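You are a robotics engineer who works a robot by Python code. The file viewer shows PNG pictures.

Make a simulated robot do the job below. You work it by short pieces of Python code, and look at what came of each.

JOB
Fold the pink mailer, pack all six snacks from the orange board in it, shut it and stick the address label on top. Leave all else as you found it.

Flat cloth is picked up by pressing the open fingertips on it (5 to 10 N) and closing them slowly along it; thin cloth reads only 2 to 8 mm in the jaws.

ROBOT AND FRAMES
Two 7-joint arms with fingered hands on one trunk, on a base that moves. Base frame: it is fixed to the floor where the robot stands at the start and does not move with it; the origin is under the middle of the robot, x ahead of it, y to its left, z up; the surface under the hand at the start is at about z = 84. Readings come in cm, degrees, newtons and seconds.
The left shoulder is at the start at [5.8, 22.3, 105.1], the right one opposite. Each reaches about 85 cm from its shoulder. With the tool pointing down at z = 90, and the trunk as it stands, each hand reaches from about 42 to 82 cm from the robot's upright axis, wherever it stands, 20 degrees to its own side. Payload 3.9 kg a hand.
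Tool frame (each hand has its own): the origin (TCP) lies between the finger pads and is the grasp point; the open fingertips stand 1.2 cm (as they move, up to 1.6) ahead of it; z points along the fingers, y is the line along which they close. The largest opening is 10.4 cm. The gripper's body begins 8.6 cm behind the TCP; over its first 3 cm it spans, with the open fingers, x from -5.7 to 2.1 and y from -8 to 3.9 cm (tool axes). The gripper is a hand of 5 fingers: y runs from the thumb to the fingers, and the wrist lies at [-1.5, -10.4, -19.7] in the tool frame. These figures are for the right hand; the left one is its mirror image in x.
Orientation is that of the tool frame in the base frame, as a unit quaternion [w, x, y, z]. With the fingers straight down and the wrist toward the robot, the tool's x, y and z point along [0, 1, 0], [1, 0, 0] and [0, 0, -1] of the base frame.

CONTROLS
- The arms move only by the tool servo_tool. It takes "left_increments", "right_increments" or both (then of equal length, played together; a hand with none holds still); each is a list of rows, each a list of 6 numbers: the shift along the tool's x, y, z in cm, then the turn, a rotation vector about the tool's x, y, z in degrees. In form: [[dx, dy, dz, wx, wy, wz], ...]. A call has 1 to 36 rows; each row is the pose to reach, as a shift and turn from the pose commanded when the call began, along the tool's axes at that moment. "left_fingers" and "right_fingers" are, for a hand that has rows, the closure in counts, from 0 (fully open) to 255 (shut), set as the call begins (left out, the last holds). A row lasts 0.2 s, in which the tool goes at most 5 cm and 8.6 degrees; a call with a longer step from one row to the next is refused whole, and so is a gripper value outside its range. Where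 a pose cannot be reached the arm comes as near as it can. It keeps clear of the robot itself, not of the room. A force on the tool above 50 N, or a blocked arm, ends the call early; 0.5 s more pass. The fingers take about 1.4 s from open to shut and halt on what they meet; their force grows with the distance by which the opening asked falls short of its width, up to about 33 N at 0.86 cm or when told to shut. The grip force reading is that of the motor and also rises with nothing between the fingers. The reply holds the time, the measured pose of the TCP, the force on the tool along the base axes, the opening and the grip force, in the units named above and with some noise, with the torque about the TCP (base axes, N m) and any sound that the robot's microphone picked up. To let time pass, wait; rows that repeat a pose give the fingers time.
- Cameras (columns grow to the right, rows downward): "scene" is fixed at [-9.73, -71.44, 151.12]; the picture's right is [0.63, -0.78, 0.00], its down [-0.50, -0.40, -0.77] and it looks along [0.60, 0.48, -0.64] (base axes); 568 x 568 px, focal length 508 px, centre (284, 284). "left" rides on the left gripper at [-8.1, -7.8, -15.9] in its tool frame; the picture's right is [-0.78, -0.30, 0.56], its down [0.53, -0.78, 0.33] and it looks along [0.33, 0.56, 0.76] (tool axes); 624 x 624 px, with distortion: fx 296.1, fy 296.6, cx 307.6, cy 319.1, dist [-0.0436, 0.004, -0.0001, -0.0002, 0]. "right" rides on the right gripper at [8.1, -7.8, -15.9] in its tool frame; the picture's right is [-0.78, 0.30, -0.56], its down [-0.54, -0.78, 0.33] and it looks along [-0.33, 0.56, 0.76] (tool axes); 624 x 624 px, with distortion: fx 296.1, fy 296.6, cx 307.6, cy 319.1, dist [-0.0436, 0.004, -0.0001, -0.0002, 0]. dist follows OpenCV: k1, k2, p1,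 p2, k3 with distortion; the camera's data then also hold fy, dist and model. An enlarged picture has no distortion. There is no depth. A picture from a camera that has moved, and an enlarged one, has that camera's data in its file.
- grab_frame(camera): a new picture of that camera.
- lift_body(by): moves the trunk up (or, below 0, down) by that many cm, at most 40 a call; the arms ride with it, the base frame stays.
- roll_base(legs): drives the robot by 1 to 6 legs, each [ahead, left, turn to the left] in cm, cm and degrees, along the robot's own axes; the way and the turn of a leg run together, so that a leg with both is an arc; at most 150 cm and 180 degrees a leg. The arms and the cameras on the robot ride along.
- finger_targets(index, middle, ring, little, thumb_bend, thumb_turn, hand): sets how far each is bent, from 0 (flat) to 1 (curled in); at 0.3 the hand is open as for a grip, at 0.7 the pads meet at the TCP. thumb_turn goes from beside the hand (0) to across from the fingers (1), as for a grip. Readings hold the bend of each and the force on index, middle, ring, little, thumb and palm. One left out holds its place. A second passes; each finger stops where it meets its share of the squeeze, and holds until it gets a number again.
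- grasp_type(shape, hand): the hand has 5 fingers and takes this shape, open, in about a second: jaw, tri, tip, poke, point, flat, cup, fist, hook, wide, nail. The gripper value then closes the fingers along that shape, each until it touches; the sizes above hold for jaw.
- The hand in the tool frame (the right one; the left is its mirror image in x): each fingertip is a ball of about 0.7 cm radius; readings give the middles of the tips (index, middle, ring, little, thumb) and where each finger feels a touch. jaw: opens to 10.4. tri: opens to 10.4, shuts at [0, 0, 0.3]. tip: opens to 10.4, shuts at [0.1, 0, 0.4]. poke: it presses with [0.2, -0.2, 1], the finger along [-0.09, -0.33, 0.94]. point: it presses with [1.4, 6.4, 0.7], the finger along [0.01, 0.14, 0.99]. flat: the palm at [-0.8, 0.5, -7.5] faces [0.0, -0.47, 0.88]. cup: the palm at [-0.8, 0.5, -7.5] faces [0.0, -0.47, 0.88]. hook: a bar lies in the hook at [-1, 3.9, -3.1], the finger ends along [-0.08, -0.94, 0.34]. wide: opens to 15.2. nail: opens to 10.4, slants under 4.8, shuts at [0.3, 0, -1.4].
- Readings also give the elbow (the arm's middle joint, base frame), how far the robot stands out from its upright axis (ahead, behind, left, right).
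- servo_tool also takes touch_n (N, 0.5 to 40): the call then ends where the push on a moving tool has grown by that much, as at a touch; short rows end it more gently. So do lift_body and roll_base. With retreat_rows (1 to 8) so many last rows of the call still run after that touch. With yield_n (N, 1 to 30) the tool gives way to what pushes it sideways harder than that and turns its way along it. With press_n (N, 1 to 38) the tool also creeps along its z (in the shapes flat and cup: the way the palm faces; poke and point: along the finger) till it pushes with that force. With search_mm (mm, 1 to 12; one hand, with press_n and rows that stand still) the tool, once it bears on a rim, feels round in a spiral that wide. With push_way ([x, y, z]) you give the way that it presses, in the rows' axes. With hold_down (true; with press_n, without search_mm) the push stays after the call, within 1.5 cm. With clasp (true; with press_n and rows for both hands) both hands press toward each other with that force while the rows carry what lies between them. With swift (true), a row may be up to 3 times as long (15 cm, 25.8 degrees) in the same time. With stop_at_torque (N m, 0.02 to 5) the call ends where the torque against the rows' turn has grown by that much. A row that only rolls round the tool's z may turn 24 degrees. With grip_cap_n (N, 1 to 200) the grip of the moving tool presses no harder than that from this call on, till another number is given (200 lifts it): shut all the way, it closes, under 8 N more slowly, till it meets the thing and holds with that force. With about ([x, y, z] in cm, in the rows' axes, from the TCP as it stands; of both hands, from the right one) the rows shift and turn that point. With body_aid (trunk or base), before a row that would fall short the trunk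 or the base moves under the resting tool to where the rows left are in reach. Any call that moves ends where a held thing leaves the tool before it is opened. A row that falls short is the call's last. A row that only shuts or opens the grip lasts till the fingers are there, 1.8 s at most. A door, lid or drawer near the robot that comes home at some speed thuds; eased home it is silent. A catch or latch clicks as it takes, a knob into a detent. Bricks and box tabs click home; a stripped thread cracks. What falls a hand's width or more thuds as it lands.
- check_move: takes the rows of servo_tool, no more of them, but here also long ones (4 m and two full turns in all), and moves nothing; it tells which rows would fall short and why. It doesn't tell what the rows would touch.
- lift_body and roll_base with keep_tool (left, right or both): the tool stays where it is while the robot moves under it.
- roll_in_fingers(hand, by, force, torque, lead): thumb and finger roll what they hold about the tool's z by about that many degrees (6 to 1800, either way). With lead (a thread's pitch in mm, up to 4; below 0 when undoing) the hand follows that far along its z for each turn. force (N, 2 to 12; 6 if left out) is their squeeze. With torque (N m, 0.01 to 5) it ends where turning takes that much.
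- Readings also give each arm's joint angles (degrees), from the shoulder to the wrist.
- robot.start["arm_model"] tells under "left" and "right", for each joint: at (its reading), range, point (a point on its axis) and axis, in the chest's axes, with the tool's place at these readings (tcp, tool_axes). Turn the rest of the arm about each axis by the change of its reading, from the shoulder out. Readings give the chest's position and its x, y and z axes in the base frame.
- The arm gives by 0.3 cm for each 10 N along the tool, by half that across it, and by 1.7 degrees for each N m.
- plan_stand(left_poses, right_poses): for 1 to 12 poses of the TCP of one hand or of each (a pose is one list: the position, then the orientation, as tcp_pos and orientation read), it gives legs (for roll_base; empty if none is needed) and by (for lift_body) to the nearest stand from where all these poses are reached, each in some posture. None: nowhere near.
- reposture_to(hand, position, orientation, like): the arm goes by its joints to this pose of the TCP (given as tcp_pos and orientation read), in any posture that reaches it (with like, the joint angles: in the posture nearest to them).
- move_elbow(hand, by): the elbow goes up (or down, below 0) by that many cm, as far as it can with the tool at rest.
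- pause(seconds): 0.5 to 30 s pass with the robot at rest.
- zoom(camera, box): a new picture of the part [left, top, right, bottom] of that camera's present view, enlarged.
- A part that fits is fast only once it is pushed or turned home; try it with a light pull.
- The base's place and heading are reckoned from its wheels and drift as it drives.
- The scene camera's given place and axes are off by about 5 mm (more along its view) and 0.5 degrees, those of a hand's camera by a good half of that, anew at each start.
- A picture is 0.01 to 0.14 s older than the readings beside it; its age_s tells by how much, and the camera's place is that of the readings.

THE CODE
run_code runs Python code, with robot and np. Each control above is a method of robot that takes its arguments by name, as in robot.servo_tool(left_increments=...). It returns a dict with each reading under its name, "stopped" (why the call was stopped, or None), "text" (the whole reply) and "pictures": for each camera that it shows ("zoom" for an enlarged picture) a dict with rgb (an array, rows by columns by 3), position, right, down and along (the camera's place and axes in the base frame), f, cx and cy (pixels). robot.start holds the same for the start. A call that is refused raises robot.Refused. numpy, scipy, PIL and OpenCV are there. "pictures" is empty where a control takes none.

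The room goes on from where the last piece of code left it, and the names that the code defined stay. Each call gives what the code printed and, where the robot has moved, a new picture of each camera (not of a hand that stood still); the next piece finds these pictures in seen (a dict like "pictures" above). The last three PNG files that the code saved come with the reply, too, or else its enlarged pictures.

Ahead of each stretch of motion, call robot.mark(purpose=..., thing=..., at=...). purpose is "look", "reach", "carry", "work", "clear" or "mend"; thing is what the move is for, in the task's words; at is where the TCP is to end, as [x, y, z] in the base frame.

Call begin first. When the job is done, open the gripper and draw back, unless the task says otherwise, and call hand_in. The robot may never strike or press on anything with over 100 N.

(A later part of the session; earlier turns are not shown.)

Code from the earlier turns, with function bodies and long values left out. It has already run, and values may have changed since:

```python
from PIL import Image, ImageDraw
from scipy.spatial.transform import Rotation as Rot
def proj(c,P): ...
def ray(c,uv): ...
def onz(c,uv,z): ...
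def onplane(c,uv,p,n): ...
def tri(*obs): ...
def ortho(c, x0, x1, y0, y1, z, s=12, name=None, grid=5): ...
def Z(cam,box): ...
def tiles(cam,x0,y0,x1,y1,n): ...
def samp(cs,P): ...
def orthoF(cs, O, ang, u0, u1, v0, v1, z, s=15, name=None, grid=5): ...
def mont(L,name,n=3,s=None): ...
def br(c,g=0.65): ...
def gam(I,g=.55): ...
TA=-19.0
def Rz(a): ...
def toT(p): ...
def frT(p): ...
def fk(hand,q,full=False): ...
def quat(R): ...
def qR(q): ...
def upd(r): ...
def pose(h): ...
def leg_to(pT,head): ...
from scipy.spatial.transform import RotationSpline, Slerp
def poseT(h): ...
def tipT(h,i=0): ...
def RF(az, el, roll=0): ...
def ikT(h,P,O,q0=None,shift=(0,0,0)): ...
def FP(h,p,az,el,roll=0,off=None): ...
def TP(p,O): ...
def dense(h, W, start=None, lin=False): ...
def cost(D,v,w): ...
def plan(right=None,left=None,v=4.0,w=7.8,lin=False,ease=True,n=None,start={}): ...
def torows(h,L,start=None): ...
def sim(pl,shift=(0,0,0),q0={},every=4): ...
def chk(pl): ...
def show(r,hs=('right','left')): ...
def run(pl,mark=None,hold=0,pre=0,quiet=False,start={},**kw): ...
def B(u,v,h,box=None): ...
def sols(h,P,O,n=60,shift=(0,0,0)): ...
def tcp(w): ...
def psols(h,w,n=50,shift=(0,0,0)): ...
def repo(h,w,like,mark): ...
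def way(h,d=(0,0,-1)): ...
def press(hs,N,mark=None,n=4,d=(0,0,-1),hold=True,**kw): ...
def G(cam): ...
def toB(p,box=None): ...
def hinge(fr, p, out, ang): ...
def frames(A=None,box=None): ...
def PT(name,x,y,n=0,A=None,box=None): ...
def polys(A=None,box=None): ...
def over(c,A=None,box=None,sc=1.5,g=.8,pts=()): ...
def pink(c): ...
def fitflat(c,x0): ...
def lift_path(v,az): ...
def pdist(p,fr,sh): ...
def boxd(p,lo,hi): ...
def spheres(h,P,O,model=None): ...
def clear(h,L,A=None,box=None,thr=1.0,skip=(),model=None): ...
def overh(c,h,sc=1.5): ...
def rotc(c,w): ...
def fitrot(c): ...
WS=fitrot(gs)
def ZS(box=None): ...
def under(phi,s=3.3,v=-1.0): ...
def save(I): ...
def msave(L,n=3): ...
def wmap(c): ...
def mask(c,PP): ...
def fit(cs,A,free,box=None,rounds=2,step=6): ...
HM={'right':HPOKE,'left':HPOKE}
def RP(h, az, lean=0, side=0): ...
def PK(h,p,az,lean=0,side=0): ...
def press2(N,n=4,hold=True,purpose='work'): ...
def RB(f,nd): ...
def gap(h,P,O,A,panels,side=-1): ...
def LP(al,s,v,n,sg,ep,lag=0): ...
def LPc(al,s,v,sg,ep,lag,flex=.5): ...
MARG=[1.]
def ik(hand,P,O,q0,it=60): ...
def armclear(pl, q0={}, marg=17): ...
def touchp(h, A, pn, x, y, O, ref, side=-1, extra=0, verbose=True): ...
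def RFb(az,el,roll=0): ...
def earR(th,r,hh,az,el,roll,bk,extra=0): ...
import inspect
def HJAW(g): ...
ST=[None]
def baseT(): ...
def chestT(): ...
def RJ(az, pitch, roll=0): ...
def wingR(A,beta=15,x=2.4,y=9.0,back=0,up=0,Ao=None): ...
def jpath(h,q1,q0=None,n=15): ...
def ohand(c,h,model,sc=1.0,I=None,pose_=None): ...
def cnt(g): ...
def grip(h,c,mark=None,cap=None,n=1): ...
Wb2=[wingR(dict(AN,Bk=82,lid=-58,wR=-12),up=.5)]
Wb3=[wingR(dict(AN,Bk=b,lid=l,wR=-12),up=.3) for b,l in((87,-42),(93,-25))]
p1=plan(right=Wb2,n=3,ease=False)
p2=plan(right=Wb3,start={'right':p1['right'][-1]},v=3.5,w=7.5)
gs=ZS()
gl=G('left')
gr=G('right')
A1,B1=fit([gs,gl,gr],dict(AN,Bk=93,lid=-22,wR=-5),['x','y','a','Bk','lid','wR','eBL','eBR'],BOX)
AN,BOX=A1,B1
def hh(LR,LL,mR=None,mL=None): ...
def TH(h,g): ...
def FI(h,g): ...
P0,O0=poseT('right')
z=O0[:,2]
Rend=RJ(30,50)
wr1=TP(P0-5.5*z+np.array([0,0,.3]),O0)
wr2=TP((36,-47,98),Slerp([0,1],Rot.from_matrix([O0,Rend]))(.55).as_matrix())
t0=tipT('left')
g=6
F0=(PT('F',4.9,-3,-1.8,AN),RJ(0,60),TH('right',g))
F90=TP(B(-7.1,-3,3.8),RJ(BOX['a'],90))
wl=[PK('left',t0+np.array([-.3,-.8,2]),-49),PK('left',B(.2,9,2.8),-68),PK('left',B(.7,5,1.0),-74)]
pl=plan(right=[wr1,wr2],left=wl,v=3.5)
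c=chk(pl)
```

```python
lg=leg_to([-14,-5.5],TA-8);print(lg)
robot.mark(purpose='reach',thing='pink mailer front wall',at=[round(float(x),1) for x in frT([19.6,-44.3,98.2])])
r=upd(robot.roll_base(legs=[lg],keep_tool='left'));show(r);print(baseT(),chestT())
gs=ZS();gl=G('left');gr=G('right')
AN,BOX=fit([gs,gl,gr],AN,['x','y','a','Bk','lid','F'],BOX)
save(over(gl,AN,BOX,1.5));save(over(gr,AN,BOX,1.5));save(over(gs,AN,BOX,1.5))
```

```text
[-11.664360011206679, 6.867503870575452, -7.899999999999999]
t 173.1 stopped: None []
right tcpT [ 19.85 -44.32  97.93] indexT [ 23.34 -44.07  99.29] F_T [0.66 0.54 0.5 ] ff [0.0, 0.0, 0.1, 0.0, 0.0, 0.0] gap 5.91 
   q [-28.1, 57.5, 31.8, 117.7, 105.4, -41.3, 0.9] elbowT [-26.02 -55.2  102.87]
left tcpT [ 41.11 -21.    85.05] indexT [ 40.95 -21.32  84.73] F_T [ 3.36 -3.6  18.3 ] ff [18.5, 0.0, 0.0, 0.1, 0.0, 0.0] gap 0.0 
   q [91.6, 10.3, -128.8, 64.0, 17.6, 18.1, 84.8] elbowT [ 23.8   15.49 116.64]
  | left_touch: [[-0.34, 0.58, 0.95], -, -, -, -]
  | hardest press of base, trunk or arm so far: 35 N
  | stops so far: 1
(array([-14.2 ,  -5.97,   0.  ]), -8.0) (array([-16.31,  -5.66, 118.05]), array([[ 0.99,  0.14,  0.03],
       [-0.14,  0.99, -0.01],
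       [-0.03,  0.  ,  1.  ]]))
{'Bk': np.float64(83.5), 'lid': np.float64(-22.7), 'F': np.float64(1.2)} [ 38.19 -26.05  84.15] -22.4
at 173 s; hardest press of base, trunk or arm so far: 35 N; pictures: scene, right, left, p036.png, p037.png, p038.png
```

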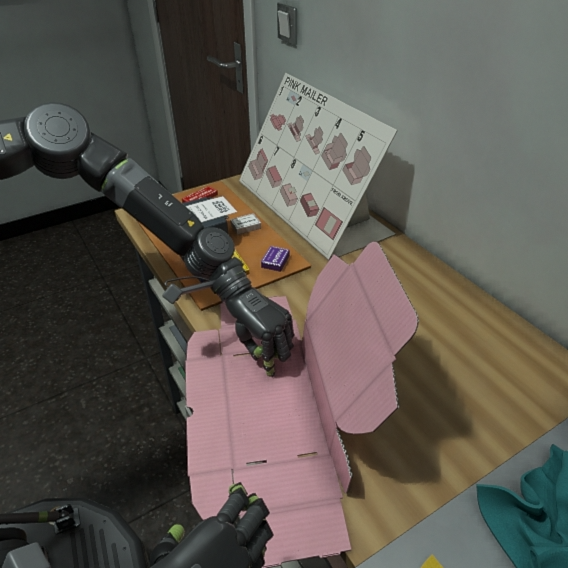

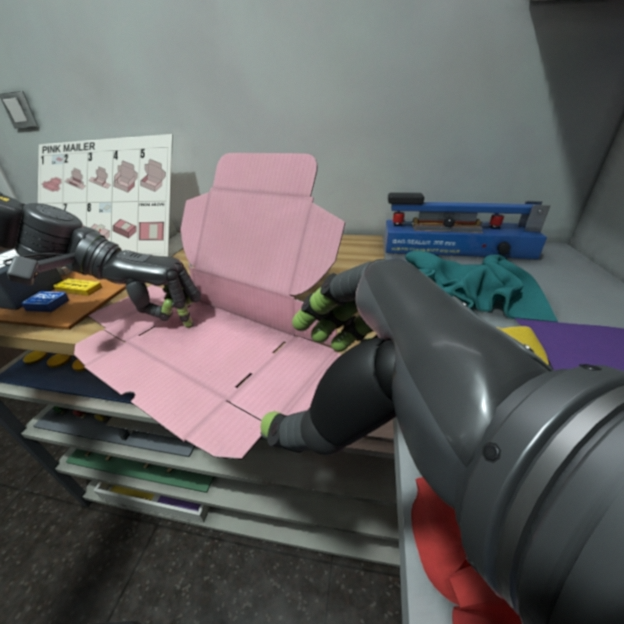

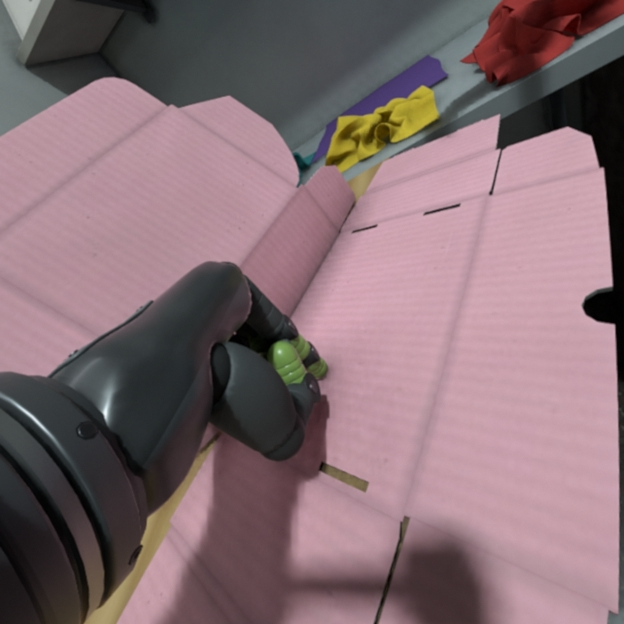

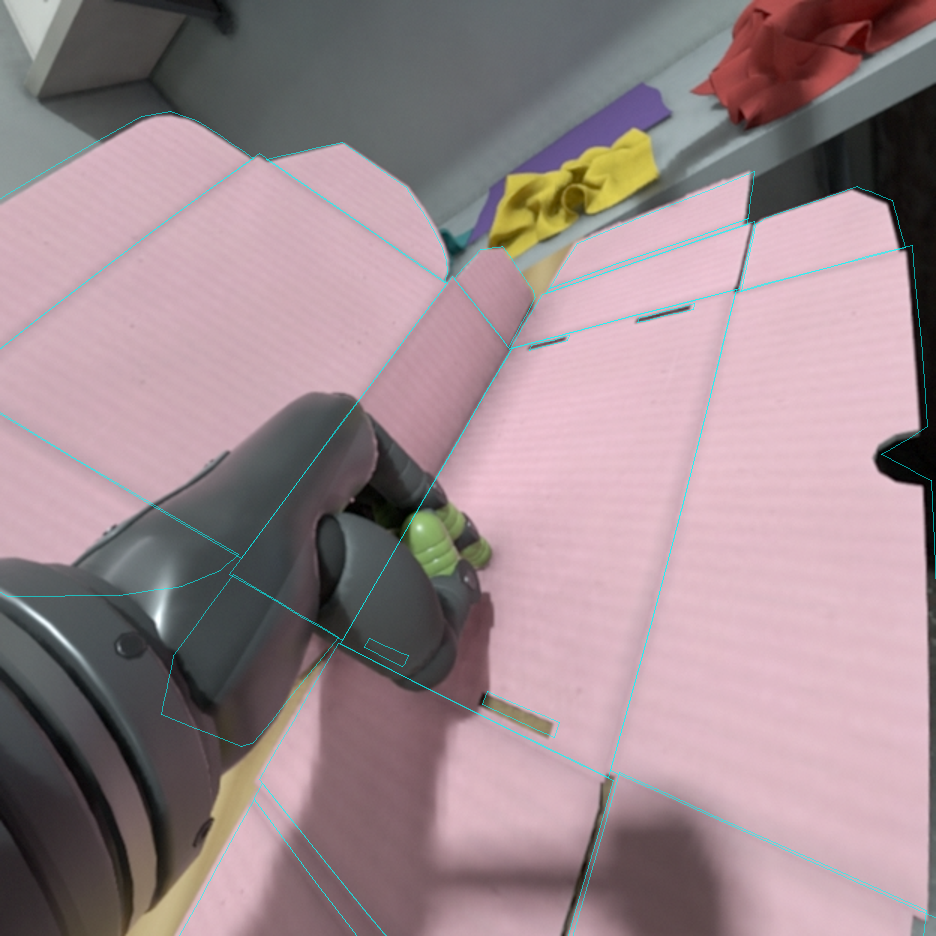

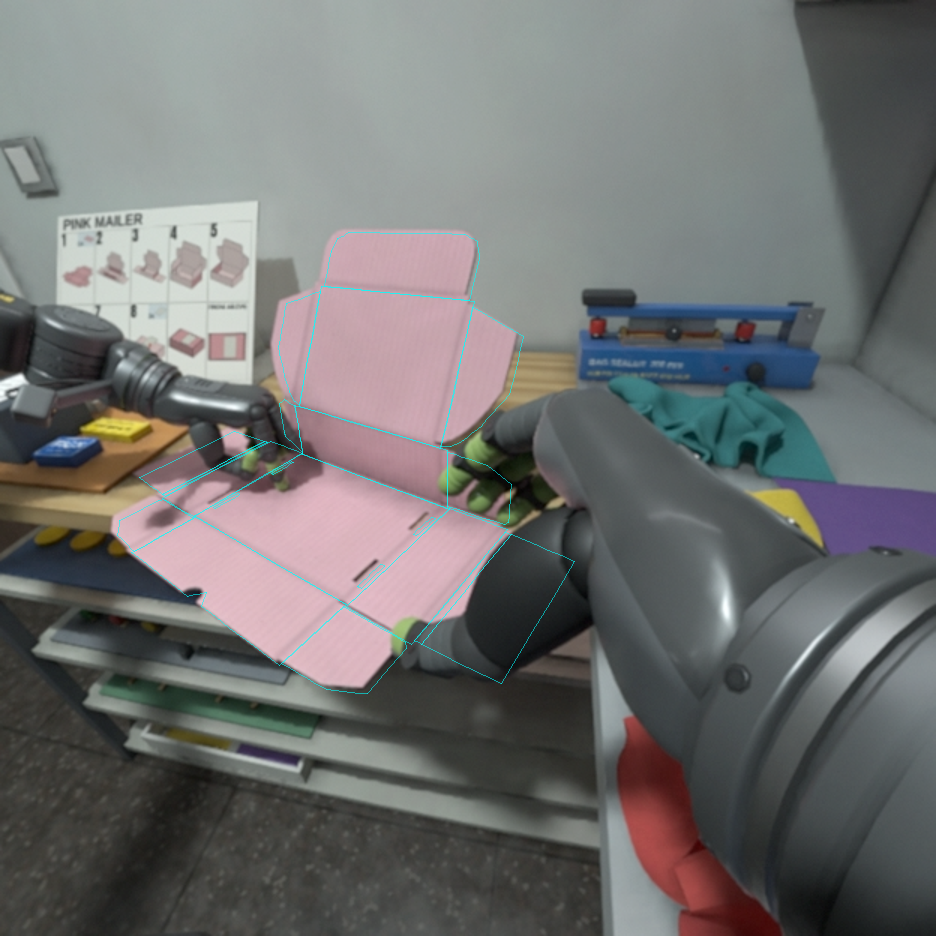

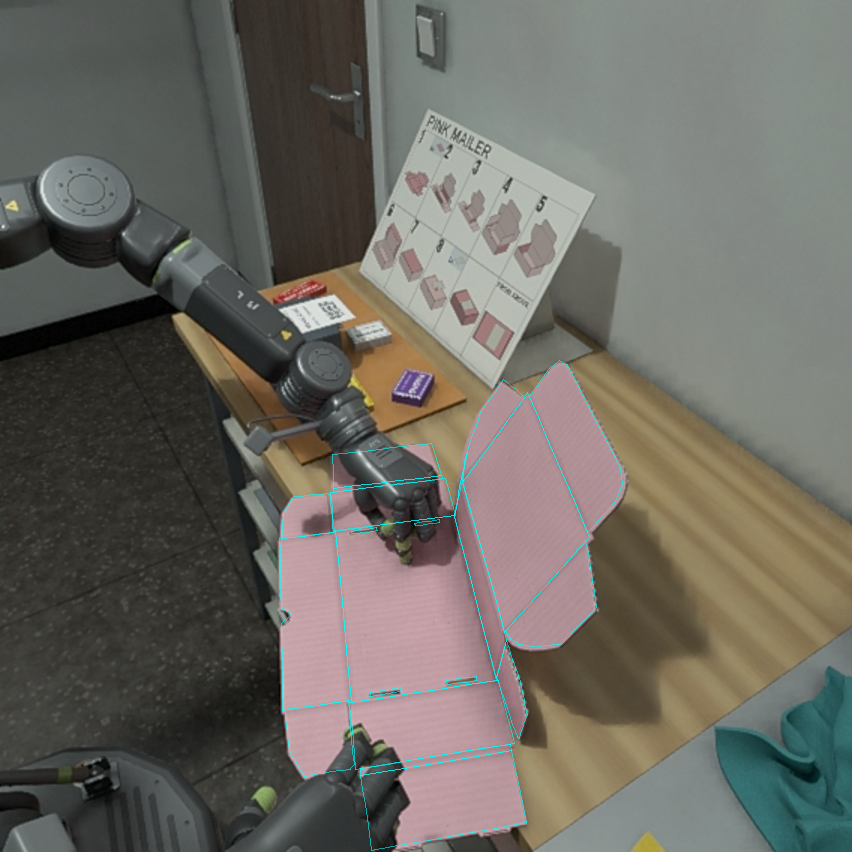

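```python
g=5;HM['right']=HJAW(g);vF=-3.6
def Fw(th,x,az,pit,extra=0):
    A=dict(AN,F=th);O=RJ(az,pit);ref=TH('right',g);p=PT('F',x,vF*1,0,A);o,ex,ey,nn=frames(A)['F']
    # thumb spheres only
    best=9
    for n,c,r in spheres('right',p-O@ref,O):
        if n[0]!='t':continue
        d=c-o;s=min(6.45-d@ex,d@ex)
        if s>-r*.95:best=min(best,-(d@nn)-np.sqrt(r*r-min(s,0)**2)-.15)
    return (p+nn*(best-extra),O,ref)
print(frames(AN)['F'][2], toB(PT('F',3,vF,0,AN)))
```

```text
[-0.38 -0.92 -0.  ] [-10.1    3.6    0.06]
at 173 s; hardest press of base, trunk or arm so far: 35 N; pictures: none, as the robot has not moved
```

```python
vF=3.6
f0=Fw(0,4.7,2,52,.45)
fpre=(f0[0]+Rz(-10)@np.array([-3.4,0,1.2]),RJ(6,52),f0[2])
f1=Fw(15,4.6,-2,57);f2=Fw(35,4.3,-9,68);f3=Fw(52,4.1,-16,80)
Fend=TP(B(-7.1-.05,-3.6,3.8),RJ(BOX['a'],90))
P0,O0=poseT('right')
fm=(np.array([17.5,-31,89]),Slerp([0,1],Rot.from_matrix([O0,fpre[1]]))(.7).as_matrix(),f0[2])
plA=plan(right=[fm,fpre,f0],v=4);c=chk(plA);armclear(plA);clear('right',plA['right'],AN,thr=1.2)
plB=plan(right=[f1,f2,f3,Fend],v=2.5,w=6.5,start={'right':tcp(f0)})
MARG[0]=17;q=sim(plA,every=3);sim(plB,q0=q,every=2);MARG[0]=1
c=chk({'right':plA['right']+plB['right']});hh(plA['right']+plB['right'],[poseT('left')])
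clear('right',plB['right'],AN,thr=1.5,skip=('F',))
print([toB(w[0]).round(1) for w in(fpre,f0,f1,f2,f3)],toB(Fend[0]+Fend[1]@f0[2]))
```

```text
10 rows: every row is in reach
right arm gap (12.8, 'grey', 3, np.float64(0.6000000000000001)) elbow z [102, 103, 100, 96, 92, 89, 88, 86, 86, 85] q [-10.   9. -15. 121.  -8. -33.  13.] err 0.0
right clear<1.2: {'itip/F': (0.3, 9), 'mtip/floor': (0.3, 9), 'itip/floor': (0.3, 9), 'mtip/F': (0.4, 9), 'tip2/F': (0.4, 9), 'rtip/floor': (0.6, 9), 'rtip/F': (0.9, 9), 'tp/F': (0.9, 9), 'td/F': (1.0, 8), 'id/F': (1.1, 9), 'md/floor': (1.1, 9), 'md/F': (1.1, 9)}
right 0 [-30.  57.  30. 122.  99. -36.   3.] err 0.0 elbow [-27. -55. 103.] wrist [  3. -54. 107.]
right 3 [-24.  44.   9. 138.  38. -35.  26.] err 0.0 elbow [-27. -50.  96.] wrist [  1. -41. 103.]
right 6 [-18.  19. -12. 134.   1. -36.  16.] err 0.0 elbow [-26. -37.  88.] wrist [  3. -30.  96.]
right 9 [-10.   9. -15. 121.  -8. -33.  13.] err 0.0 elbow [-21. -32.  86.] wrist [  8. -27.  93.]
right 0 [ -9.   6. -15. 124. -10. -40.  13.] err 0.0 elbow [-20. -31.  86.] wrist [  8. -26.  95.]
right 2 [ -2.  -1. -15. 126. -14. -61.  12.] err 0.0 elbow [-15. -27.  85.] wrist [ 11. -25. 100.]
right 4 [  7.  -6. -13. 123. -18. -78.  12.] err 0.0 elbow [-10. -25.  86.] wrist [ 15. -24. 103.]
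right 6 [ 16.  -6. -13. 118. -19. -94.  17.] err 0.0 elbow [ -5. -26.  87.] wrist [ 18. -24. 106.]
right 8 [ 19.  -6. -13. 116. -18. -98.  19.] err 0.7 elbow [ -4. -26.  87.] wrist [ 20. -24. 107.]
19 rows: every row is in reach
hand-hand gap (4.2, 'cam', 'cam', 18)
right clear<1.5: {}
[array([-15.1,  -4.3,  -1.6]), array([-11.8,  -3.6,  -2.8]), array([-12. ,  -3.6,  -0.4]), array([-11.4,  -3.6,   1.3]), array([-10.6,  -3.6,   2.5])] [-10.45  -3.6    3.55]
at 173 s; hardest press of base, trunk or arm so far: 35 N; pictures: scene
```

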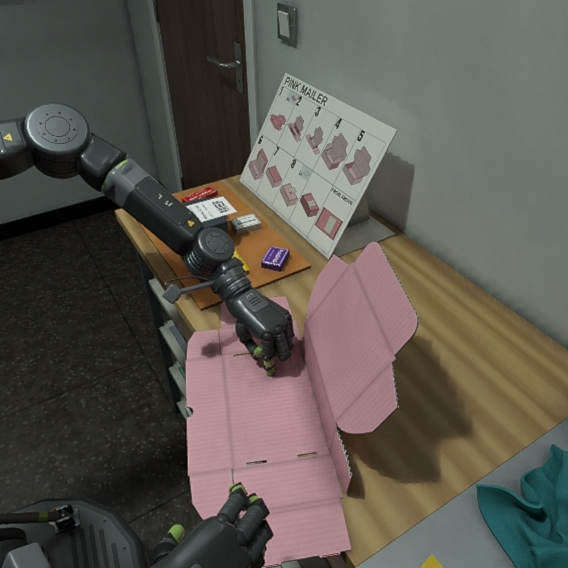

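```python
g=5.9;HM['right']=HJAW(g)
f0=Fw(0,4.8,2,46,.55)
fpre=(f0[0]+Rz(-10)@np.array([-3.4,0,1.0]),RJ(6,47),f0[2])
fm=(np.array([17.5,-31,89]),Slerp([0,1],Rot.from_matrix([O0,fpre[1]]))(.7).as_matrix(),f0[2])
plA=plan(right=[fm,fpre,f0],v=3.6);c=chk(plA);armclear(plA);clear('right',plA['right'],AN,thr=1.2)
if 'every row' in c['text']:
    r=run(plA,('reach','pink mailer front wall'))
    print('thumb',toB(tipT('right',4)),'planned',toB(f0[0]))
```

```text
10 rows: every row is in reach
right arm gap (12.6, 'grey', 3, np.float64(0.6000000000000001)) elbow z [102, 102, 99, 95, 91, 89, 87, 86, 86, 85] q [-13.   5. -12. 120.  -6. -23.   7.] err 0.0
right clear<1.2: {'tip2/F': (0.4, 9), 'td/F': (0.9, 8), 'tp/F': (1.0, 9)}
t 175.7 stopped: None []
right tcpT [ 28.28 -24.69  84.47] indexT [ 31.16 -23.88  86.75] F_T [0.03 0.22 0.6 ] ff [0.1, 0.0, 0.0, 0.0, 0.1, 0.0] gap 5.91 
   q [-13.7, 4.3, -11.5, 120.3, -4.4, -23.1, 5.4] elbowT [-22.6  -29.3   86.01]
  | left_touch: [[-0.25, 0.45, 0.99], -, -, -, -]
  | right joints allow a turn about the tool's z of: [10.0, -310.0]
  | hardest press of base, trunk or arm so far: 35 N
  | stops so far: 1
thumb [-12.03  -3.59  -2.62] planned [-11.9   -3.6   -2.53]
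at 176 s; hardest press of base, trunk or arm so far: 35 N; pictures: scene, right
```

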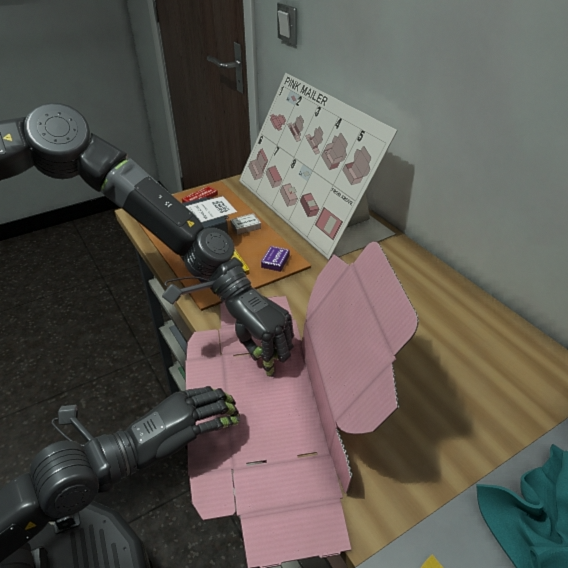

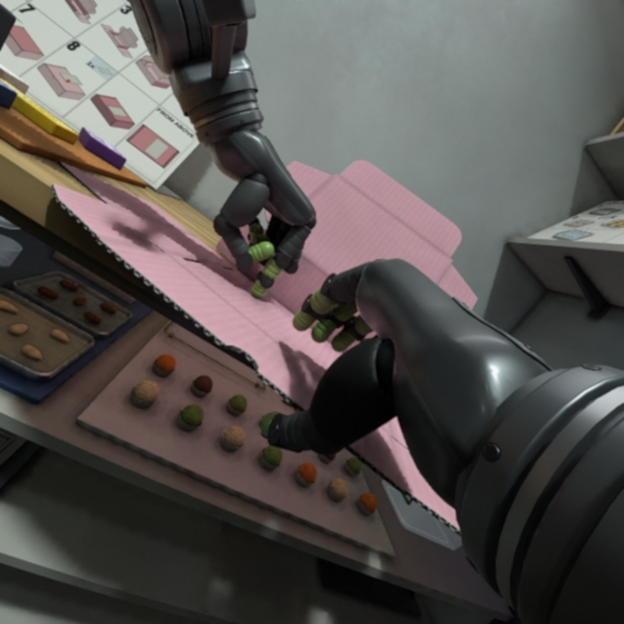

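```python
g=3.0;HM['right']=HJAW(g)
f1=Fw(20,4.7,-2,55);f2=Fw(42,4.3,-9,68);f3=Fw(62,4.0,-17,81)
Fend=TP(B(-7.1-.1,-3.6,3.8),RJ(BOX['a'],90))
plB=plan(right=[f1,f2,f3,Fend],v=2.5,w=6.5);c=chk(plB);armclear(plB);hh(plB['right'],[poseT('left')]);clear('right',plB['right'],AN,thr=1.5,skip=('F',))
print([toB(p+O@TH('right',g)).round(1) for p,O in plB['right']])
if 'every row' in c['text']:
    r=run(plB,('work','pink mailer front wall'),right_fingers=cnt(g))
    if not r['stopped']: r=grip('right',255)
gs=ZS();gl=G('left');gr=G('right')
AN,BOX=fit([gs,gl,gr],dict(AN,F=88),['x','y','a','F','eFL','eFR'],BOX)
save(over(gl,AN,BOX,1.5));save(over(gs,AN,BOX,1.5))
```

```text
10 rows: every row is in reach
right arm gap (19.2, 'grey', 8, np.float64(0.0)) elbow z [85, 85, 85, 85, 85, 85, 86, 86, 87, 87] q [ 19.  -6. -13. 116. -18. -98.  19.] err 0.6
hand-hand gap (4.2, 'cam', 'cam', 9)
right clear<1.5: {'mtip/floor': (1.4, 0)}
[array([-11.5,  -3.3,  -0.8]), array([-11.9,  -3.6,   0.3]), array([-11.8,  -3.6,   1.1]), array([-11.3,  -3.6,   1.8]), array([-10.8,  -3.6,   2.3]), array([-10.3,  -3.6,   2.7]), array([-9.9, -3.6,  3. ]), array([-9.7, -3.6,  3.3]), array([-9.5, -3.6,  3.5]), array([-9.5, -3.6,  3.5])]
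t 178.1 stopped: None []
right tcpT [ 29.99 -26.58  87.9 ] indexT [ 32.29 -26.89  87.55] F_T [-4.64  2.1  -0.3 ] ff [0.0, 0.0, 0.1, 0.1, 4.4, 0.0] gap 3.2 
   q [25.0, 7.2, -23.4, 115.7, -7.1, -104.7, 34.5] elbowT [ -1.6  -33.26  89.03]
  | left_touch: [[-0.27, 0.33, 0.95], -, -, -, -]
  | right_touch: [-, -, -, -, [0.04, -2.55, -1.88]]
  | right joints allow a turn about the tool's z of: [40.0, -240.0]
  | hardest press of base, trunk or arm so far: 35 N
  | stops so far: 1
t 180.6 stopped: None []
right tcpT [ 30.29 -26.64  88.05] indexT [ 30.3  -26.03  87.81] F_T [ 0.47 -2.27  1.4 ] ff [21.5, 8.2, 2.9, 0.1, 30.3, 0.1] gap 0.02 
   q [25.1, 7.3, -23.2, 115.7, -6.9, -104.2, 34.3] elbowT [ -1.56 -33.65  88.79]
  | left_mean force: [0.33, -2.14, 18.17]
  | left_touch: [[-0.33, -0.06, 0.93], -, -, -, -]
  | right_mean force: [-2.12, 1.32, 0.54]
  | right_touch: [[0.59, -0.62, 0.48], [-1.61, -0.4, 0.7], [-2.64, -0.59, 0.14], -, [-0.04, -0.99, -0.08]]
  | right joints allow a turn about the tool's z of: [40.0, -240.0]
  | hardest press of base, trunk or arm so far: 35 N
  | stops so far: 1
grip 33.5 [[0.57, -0.23, 0.24], [-1.28, 0.02, 0.17], [-2.72, -0.08, -0.05], [-4.33, 0.08, -1.25], [0.05, -1.45, 0.05]] [-0.16, -0.28, 0.1]
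{'F': np.float64(74.1), 'eFL': np.float64(7.6), 'eFR': np.float64(1.2)} [ 38.34 -26.2   84.15] -21.7
at 181 s; hardest press of base, trunk or arm so far: 35 N; pictures: scene, right, p039.png, p040.png
```

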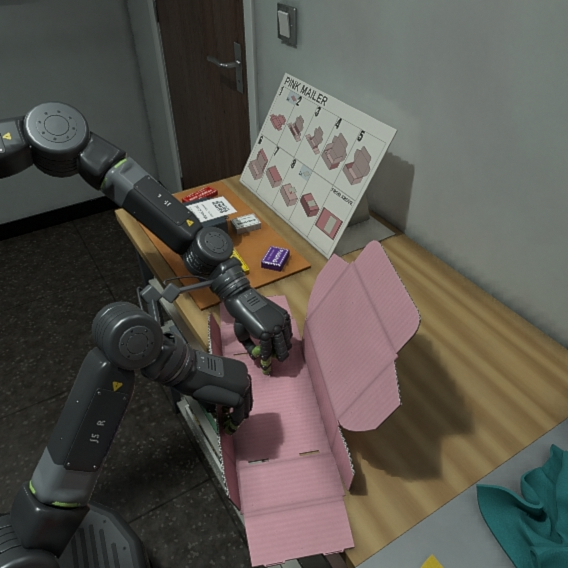

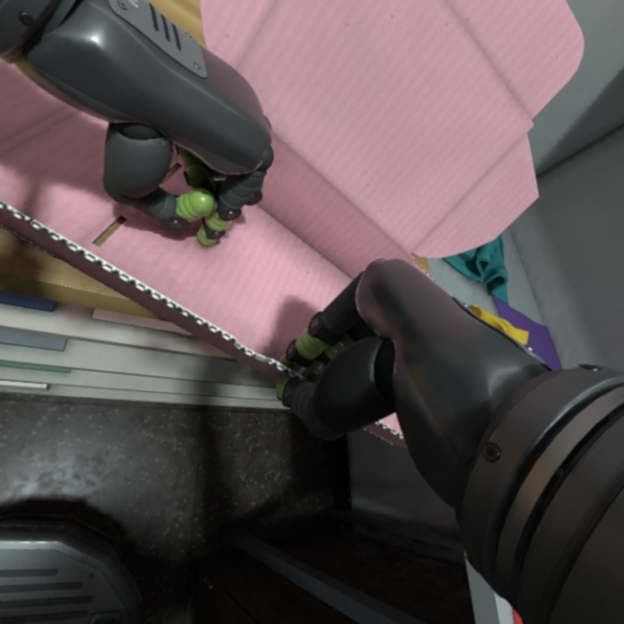

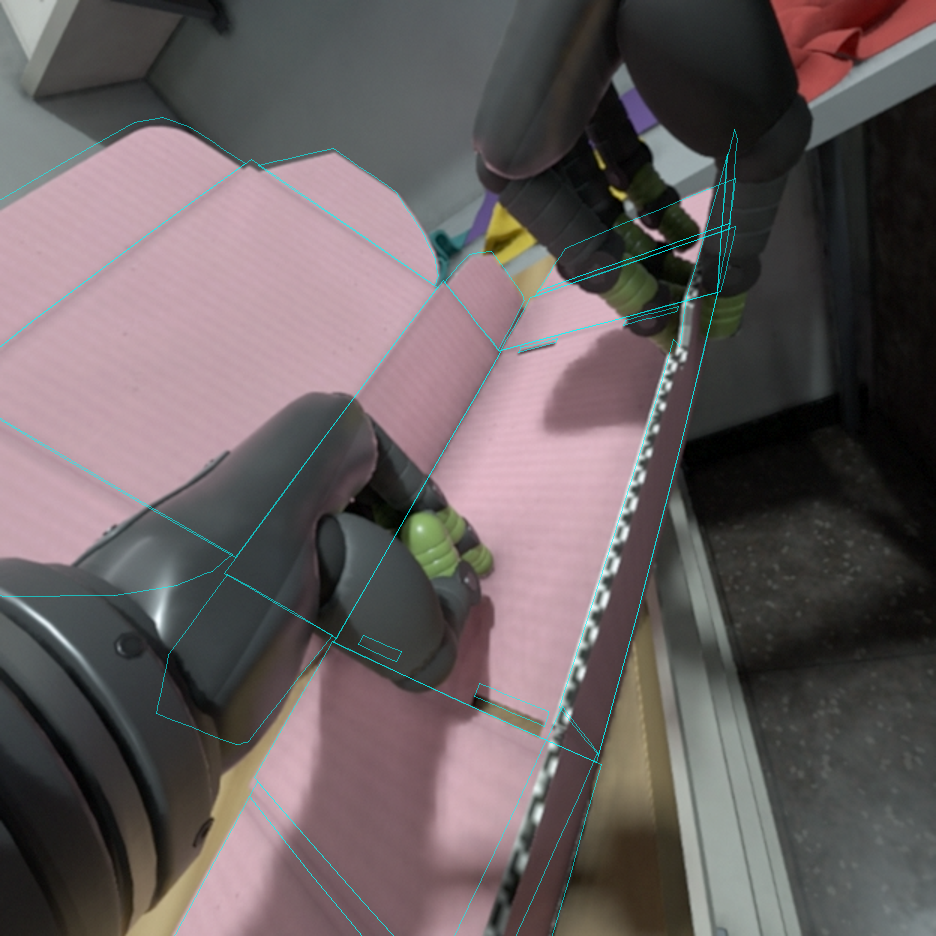

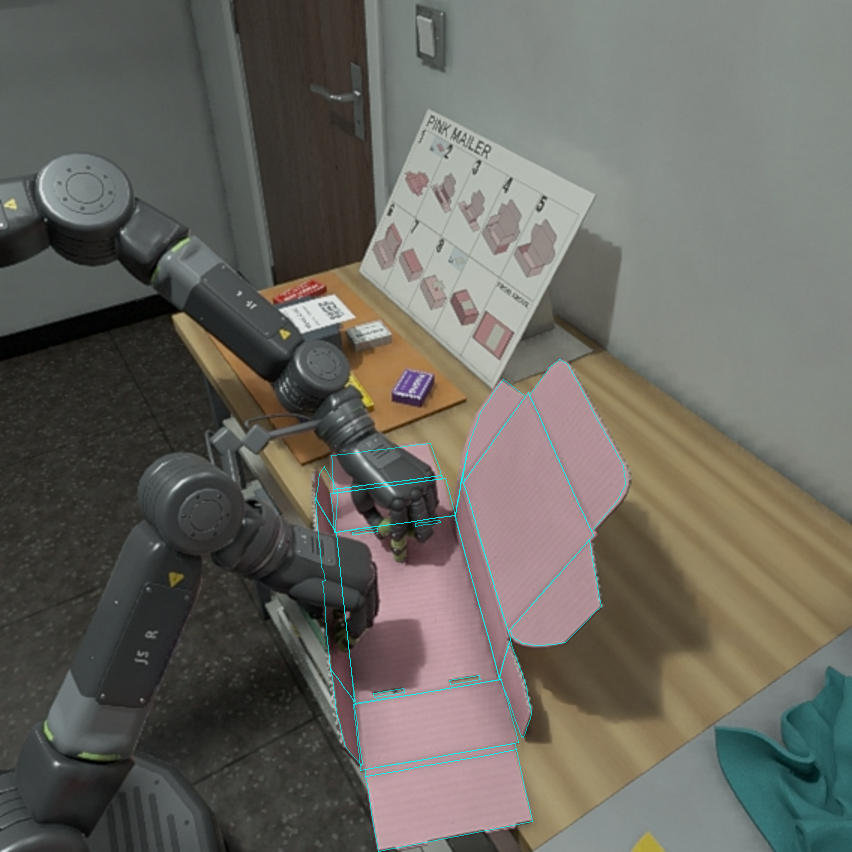

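```python
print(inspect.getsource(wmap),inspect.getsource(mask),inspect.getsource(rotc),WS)
AN,BOX=fit([gs,gl,gr],AN,['x','y','a','F','Bk','lid'],BOX,rounds=3)
save(over(gl,AN,BOX,1.5));save(over(gr,AN,BOX,1.5))
P,O=poseT('right');print(toB(P),O.T@(B(-7.1,-3.6,0)-P),Rz(BOX['a']).T@O)
```

```text
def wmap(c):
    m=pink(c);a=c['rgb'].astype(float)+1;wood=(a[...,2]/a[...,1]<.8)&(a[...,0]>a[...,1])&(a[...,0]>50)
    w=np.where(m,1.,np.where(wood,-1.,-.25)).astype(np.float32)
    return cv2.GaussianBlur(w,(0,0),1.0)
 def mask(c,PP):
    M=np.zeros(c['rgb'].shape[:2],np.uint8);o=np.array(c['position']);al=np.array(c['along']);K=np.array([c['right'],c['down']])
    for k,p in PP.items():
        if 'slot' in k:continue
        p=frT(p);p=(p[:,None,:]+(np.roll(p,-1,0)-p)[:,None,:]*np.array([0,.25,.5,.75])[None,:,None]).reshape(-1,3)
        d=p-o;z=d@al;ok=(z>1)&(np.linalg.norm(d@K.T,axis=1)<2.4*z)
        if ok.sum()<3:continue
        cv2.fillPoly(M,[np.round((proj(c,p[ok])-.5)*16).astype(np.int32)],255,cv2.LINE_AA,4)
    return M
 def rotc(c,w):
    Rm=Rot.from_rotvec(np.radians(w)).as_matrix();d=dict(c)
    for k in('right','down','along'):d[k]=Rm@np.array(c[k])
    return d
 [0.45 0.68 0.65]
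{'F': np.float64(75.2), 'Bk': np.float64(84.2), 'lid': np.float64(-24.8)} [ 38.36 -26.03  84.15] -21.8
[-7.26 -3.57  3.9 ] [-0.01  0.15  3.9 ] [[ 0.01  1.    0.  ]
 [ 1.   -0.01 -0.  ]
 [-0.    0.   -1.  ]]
at 181 s; hardest press of base, trunk or arm so far: 35 N; pictures: p041.png, p042.png
```

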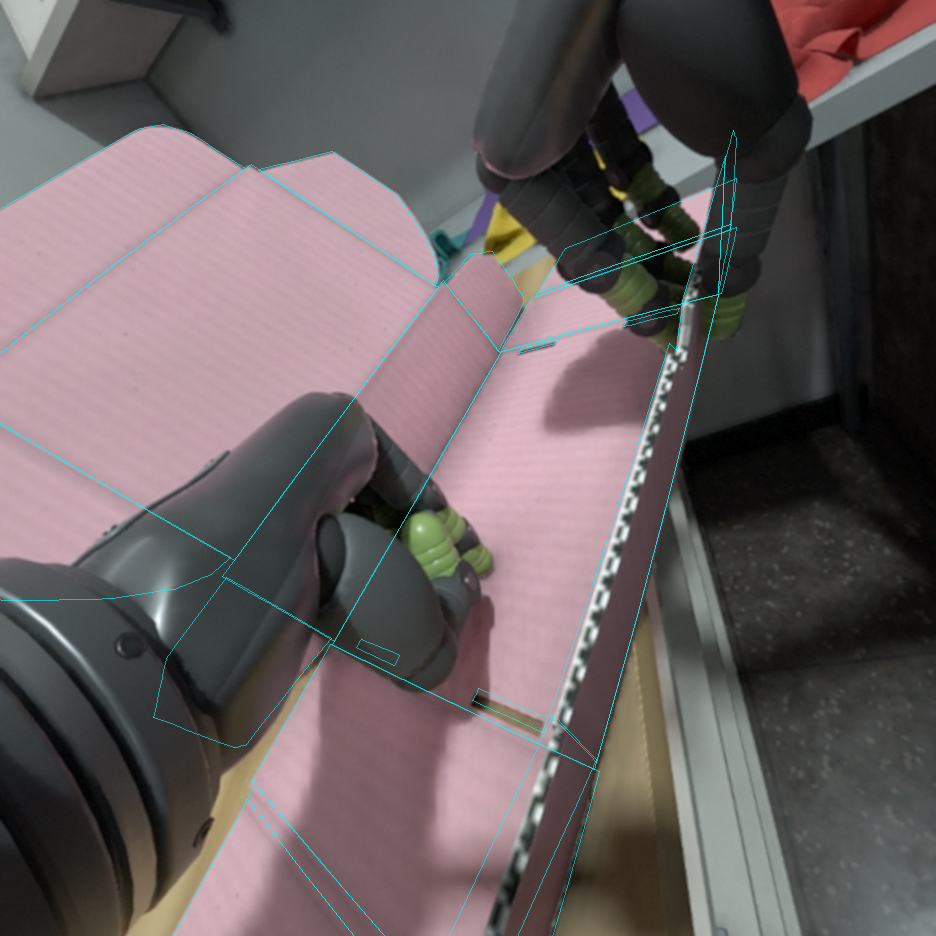

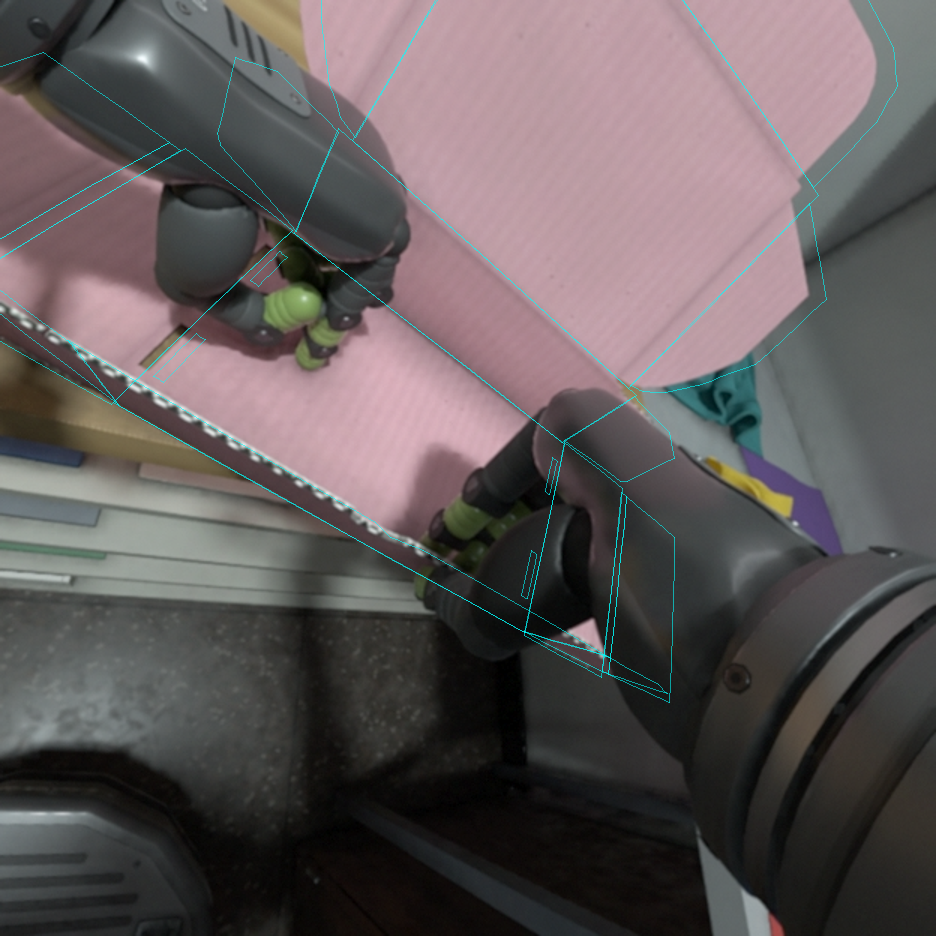

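```python
def tips_over(c,sc=1.5,g=.6):
    I=br(c,g);I=I.resize((int(I.size[0]*sc),int(I.size[1]*sc)),Image.BICUBIC);D=ImageDraw.Draw(I,'RGBA')
    for h in('left','right'):
        for i in range(5):
            p=frT(tipT(h,i));d=(p-c['position'])@np.array(c['along'])
            if d<3:continue
            u,v=proj(c,p)*sc;rr=.7*c['f']/d*sc;D.ellipse([u-rr,v-rr,u+rr,v+rr],outline=(255,255,0,200) if h=='left' else (255,0,255,200))
    return I
zr=Z('right',[150,170,390,410]);zl=Z('left',[260,170,510,420]);zs=ZS([200,320,320,440])
save(tips_over(zr));save(tips_over(zl));save(tips_over(zs))
print(gr['position'],frT(poseT('right')[0]+poseT('right')[1]@np.array([8.1,-7.8,-15.9])))
```

```text
[ 19.45 -23.78 103.82] [ 19.5  -23.71 103.88]
at 181 s; hardest press of base, trunk or arm so far: 35 N; pictures: p043.png, p044.png, p045.png
```

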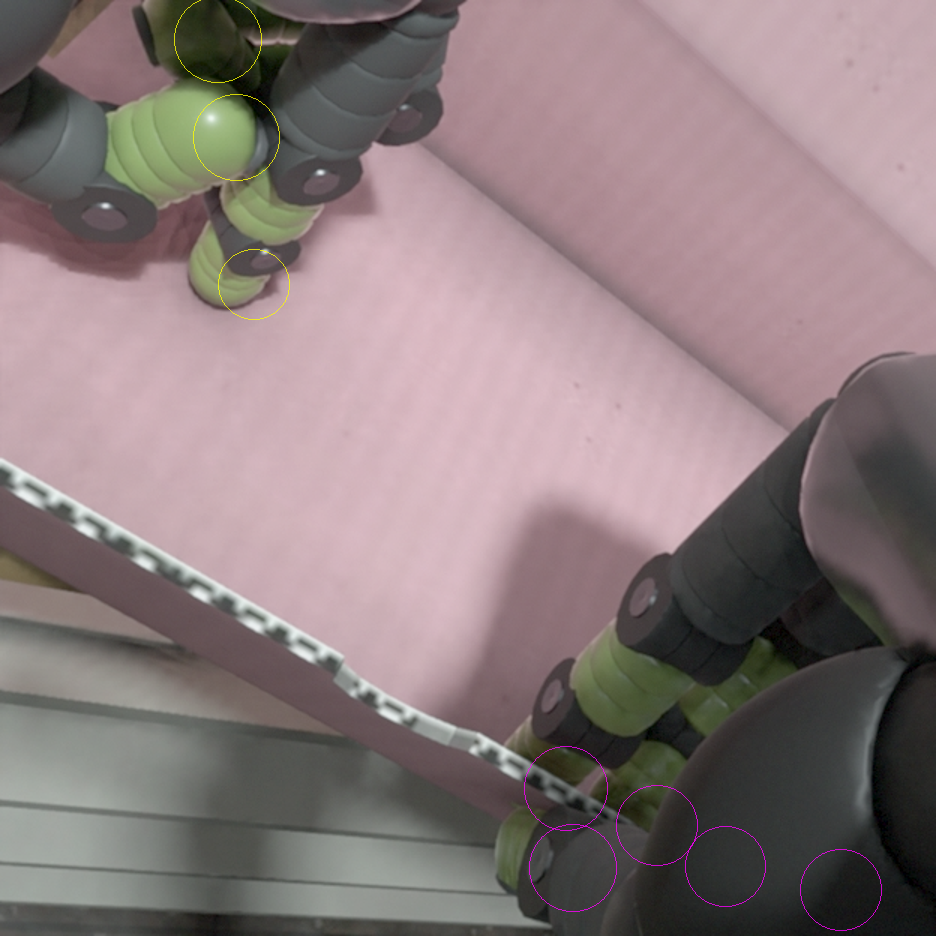

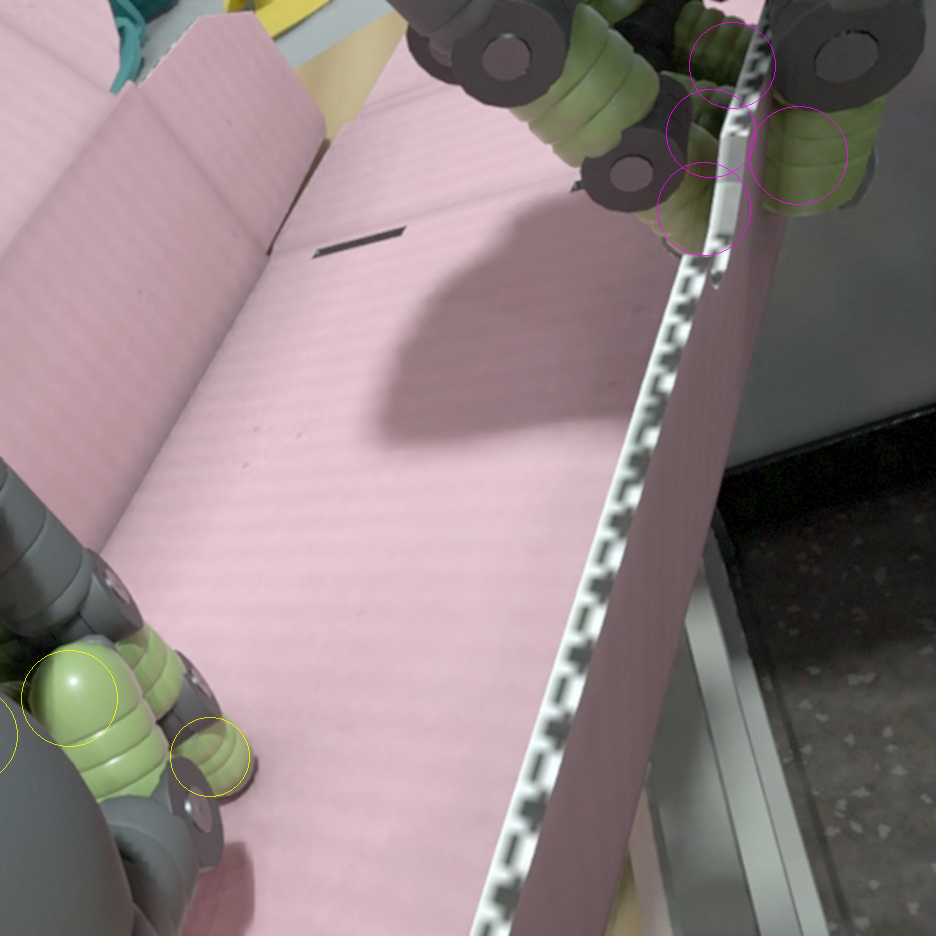

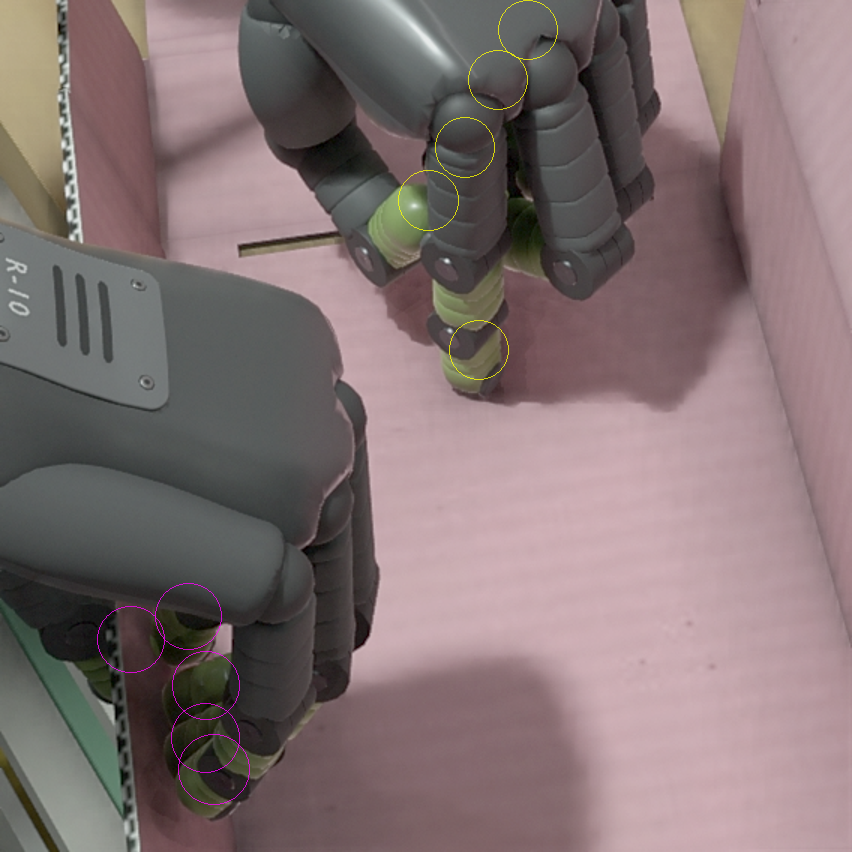

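```python
CAL={'left':(0,0,0,0),'right':(.25,.12,.8,.4),'scene':(.2,-.45,0,0)}
def cal(c,cam):
    if cam=='scene':c=rotc(c,WS)
    a,b,y,p=CAL[cam];r_,d_=np.array(c['right']),np.array(c['down'])
    c=rotc(c,y*d_-p*r_);c['position']=np.array(c['position'])+a*r_+b*d_;return c
def GC(cam): return cal(G(cam),cam)
def ZC(cam,box): return cal(Z(cam,box),cam)
def look(free,A=None,box=None,cams=('scene','left','right'),show_=('left','right','scene'),rounds=2,step=6):
    global AN,BOX,CS
    CS={k:GC(k) for k in('scene','left','right')}
    AN,BOX=fit([CS[k] for k in cams],A or AN,free,box or BOX,rounds,step)
    for k in show_:save(over(CS[k],AN,BOX,1.5))
look(['x','y','a','F','Bk','lid'],show_=('right','left'))
P,O=poseT('right');hg=O.T@(B(-7.1,-3.6,0)-P);print('hinge in tool',hg)
def Rhold(c,a,pit,up=0):
    bx={'c':np.array([c[0],c[1],84.15]),'a':a};return (B(-7.1,-3.6,up,bx),RJ(a,pit),hg),bx
Ws=[Rhold((38.6,-26.3),-20,90.5,.25),Rhold((42,-26.8),-2,93,.35),Rhold((45,-26.6),22,99,.35),Rhold((47.8,-25.5),45,105,.1)]
pR=plan(right=[w for w,b in Ws],v=3,w=6.5);c=chk(pR);armclear(pR);MARG[0]=12;sim(pR,every=2);MARG[0]=1
```

```text
{'F': np.float64(76.4), 'Bk': np.float64(84.8), 'lid': np.float64(-25.6)} [ 38.46 -26.02  84.15] -21.5
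hinge in tool [-0.01  0.25  3.9 ]
13 rows: every row is in reach
right arm gap (15.2, 'grey', 7, np.float64(0.0)) elbow z [87, 88, 89, 90, 91, 92, 93, 95, 96, 98, 101, 103, 104] q [ 64.   3.  -5.  43.  23. -90. -49.] err 0.0
right 0 [  26.    9.  -21.  115.   -3. -103.   31.] err 0.0 elbow [ -1. -34.  89.] wrist [ 20. -25. 108.]
right 2 [ 30.  12. -17. 108.  10. -98.  20.] err 0.0 elbow [  0. -37.  91.] wrist [ 24. -30. 109.]
right 4 [ 35.  15. -16.  99.  21. -94.   8.] err 0.0 elbow [  2. -38.  93.] wrist [ 27. -33. 109.]
right 6 [ 42.  16. -16.  87.  30. -92.  -5.] err 0.0 elbow [  5. -39.  95.] wrist [ 32. -36. 109.]
right 8 [ 50.  15. -19.  73.  36. -90. -19.] err 0.0 elbow [  8. -39.  98.] wrist [ 36. -37. 110.]
right 10 [ 59.  12. -22.  55.  40. -88. -34.] err 0.0 elbow [ 12. -38. 102.] wrist [ 41. -37. 110.]
right 12 [ 65.   9. -24.  43.  41. -86. -43.] err 0.0 elbow [ 13. -37. 105.] wrist [ 43. -37. 110.]
at 181 s; hardest press of base, trunk or arm so far: 35 N; pictures: scene, p046.png, p047.png
```

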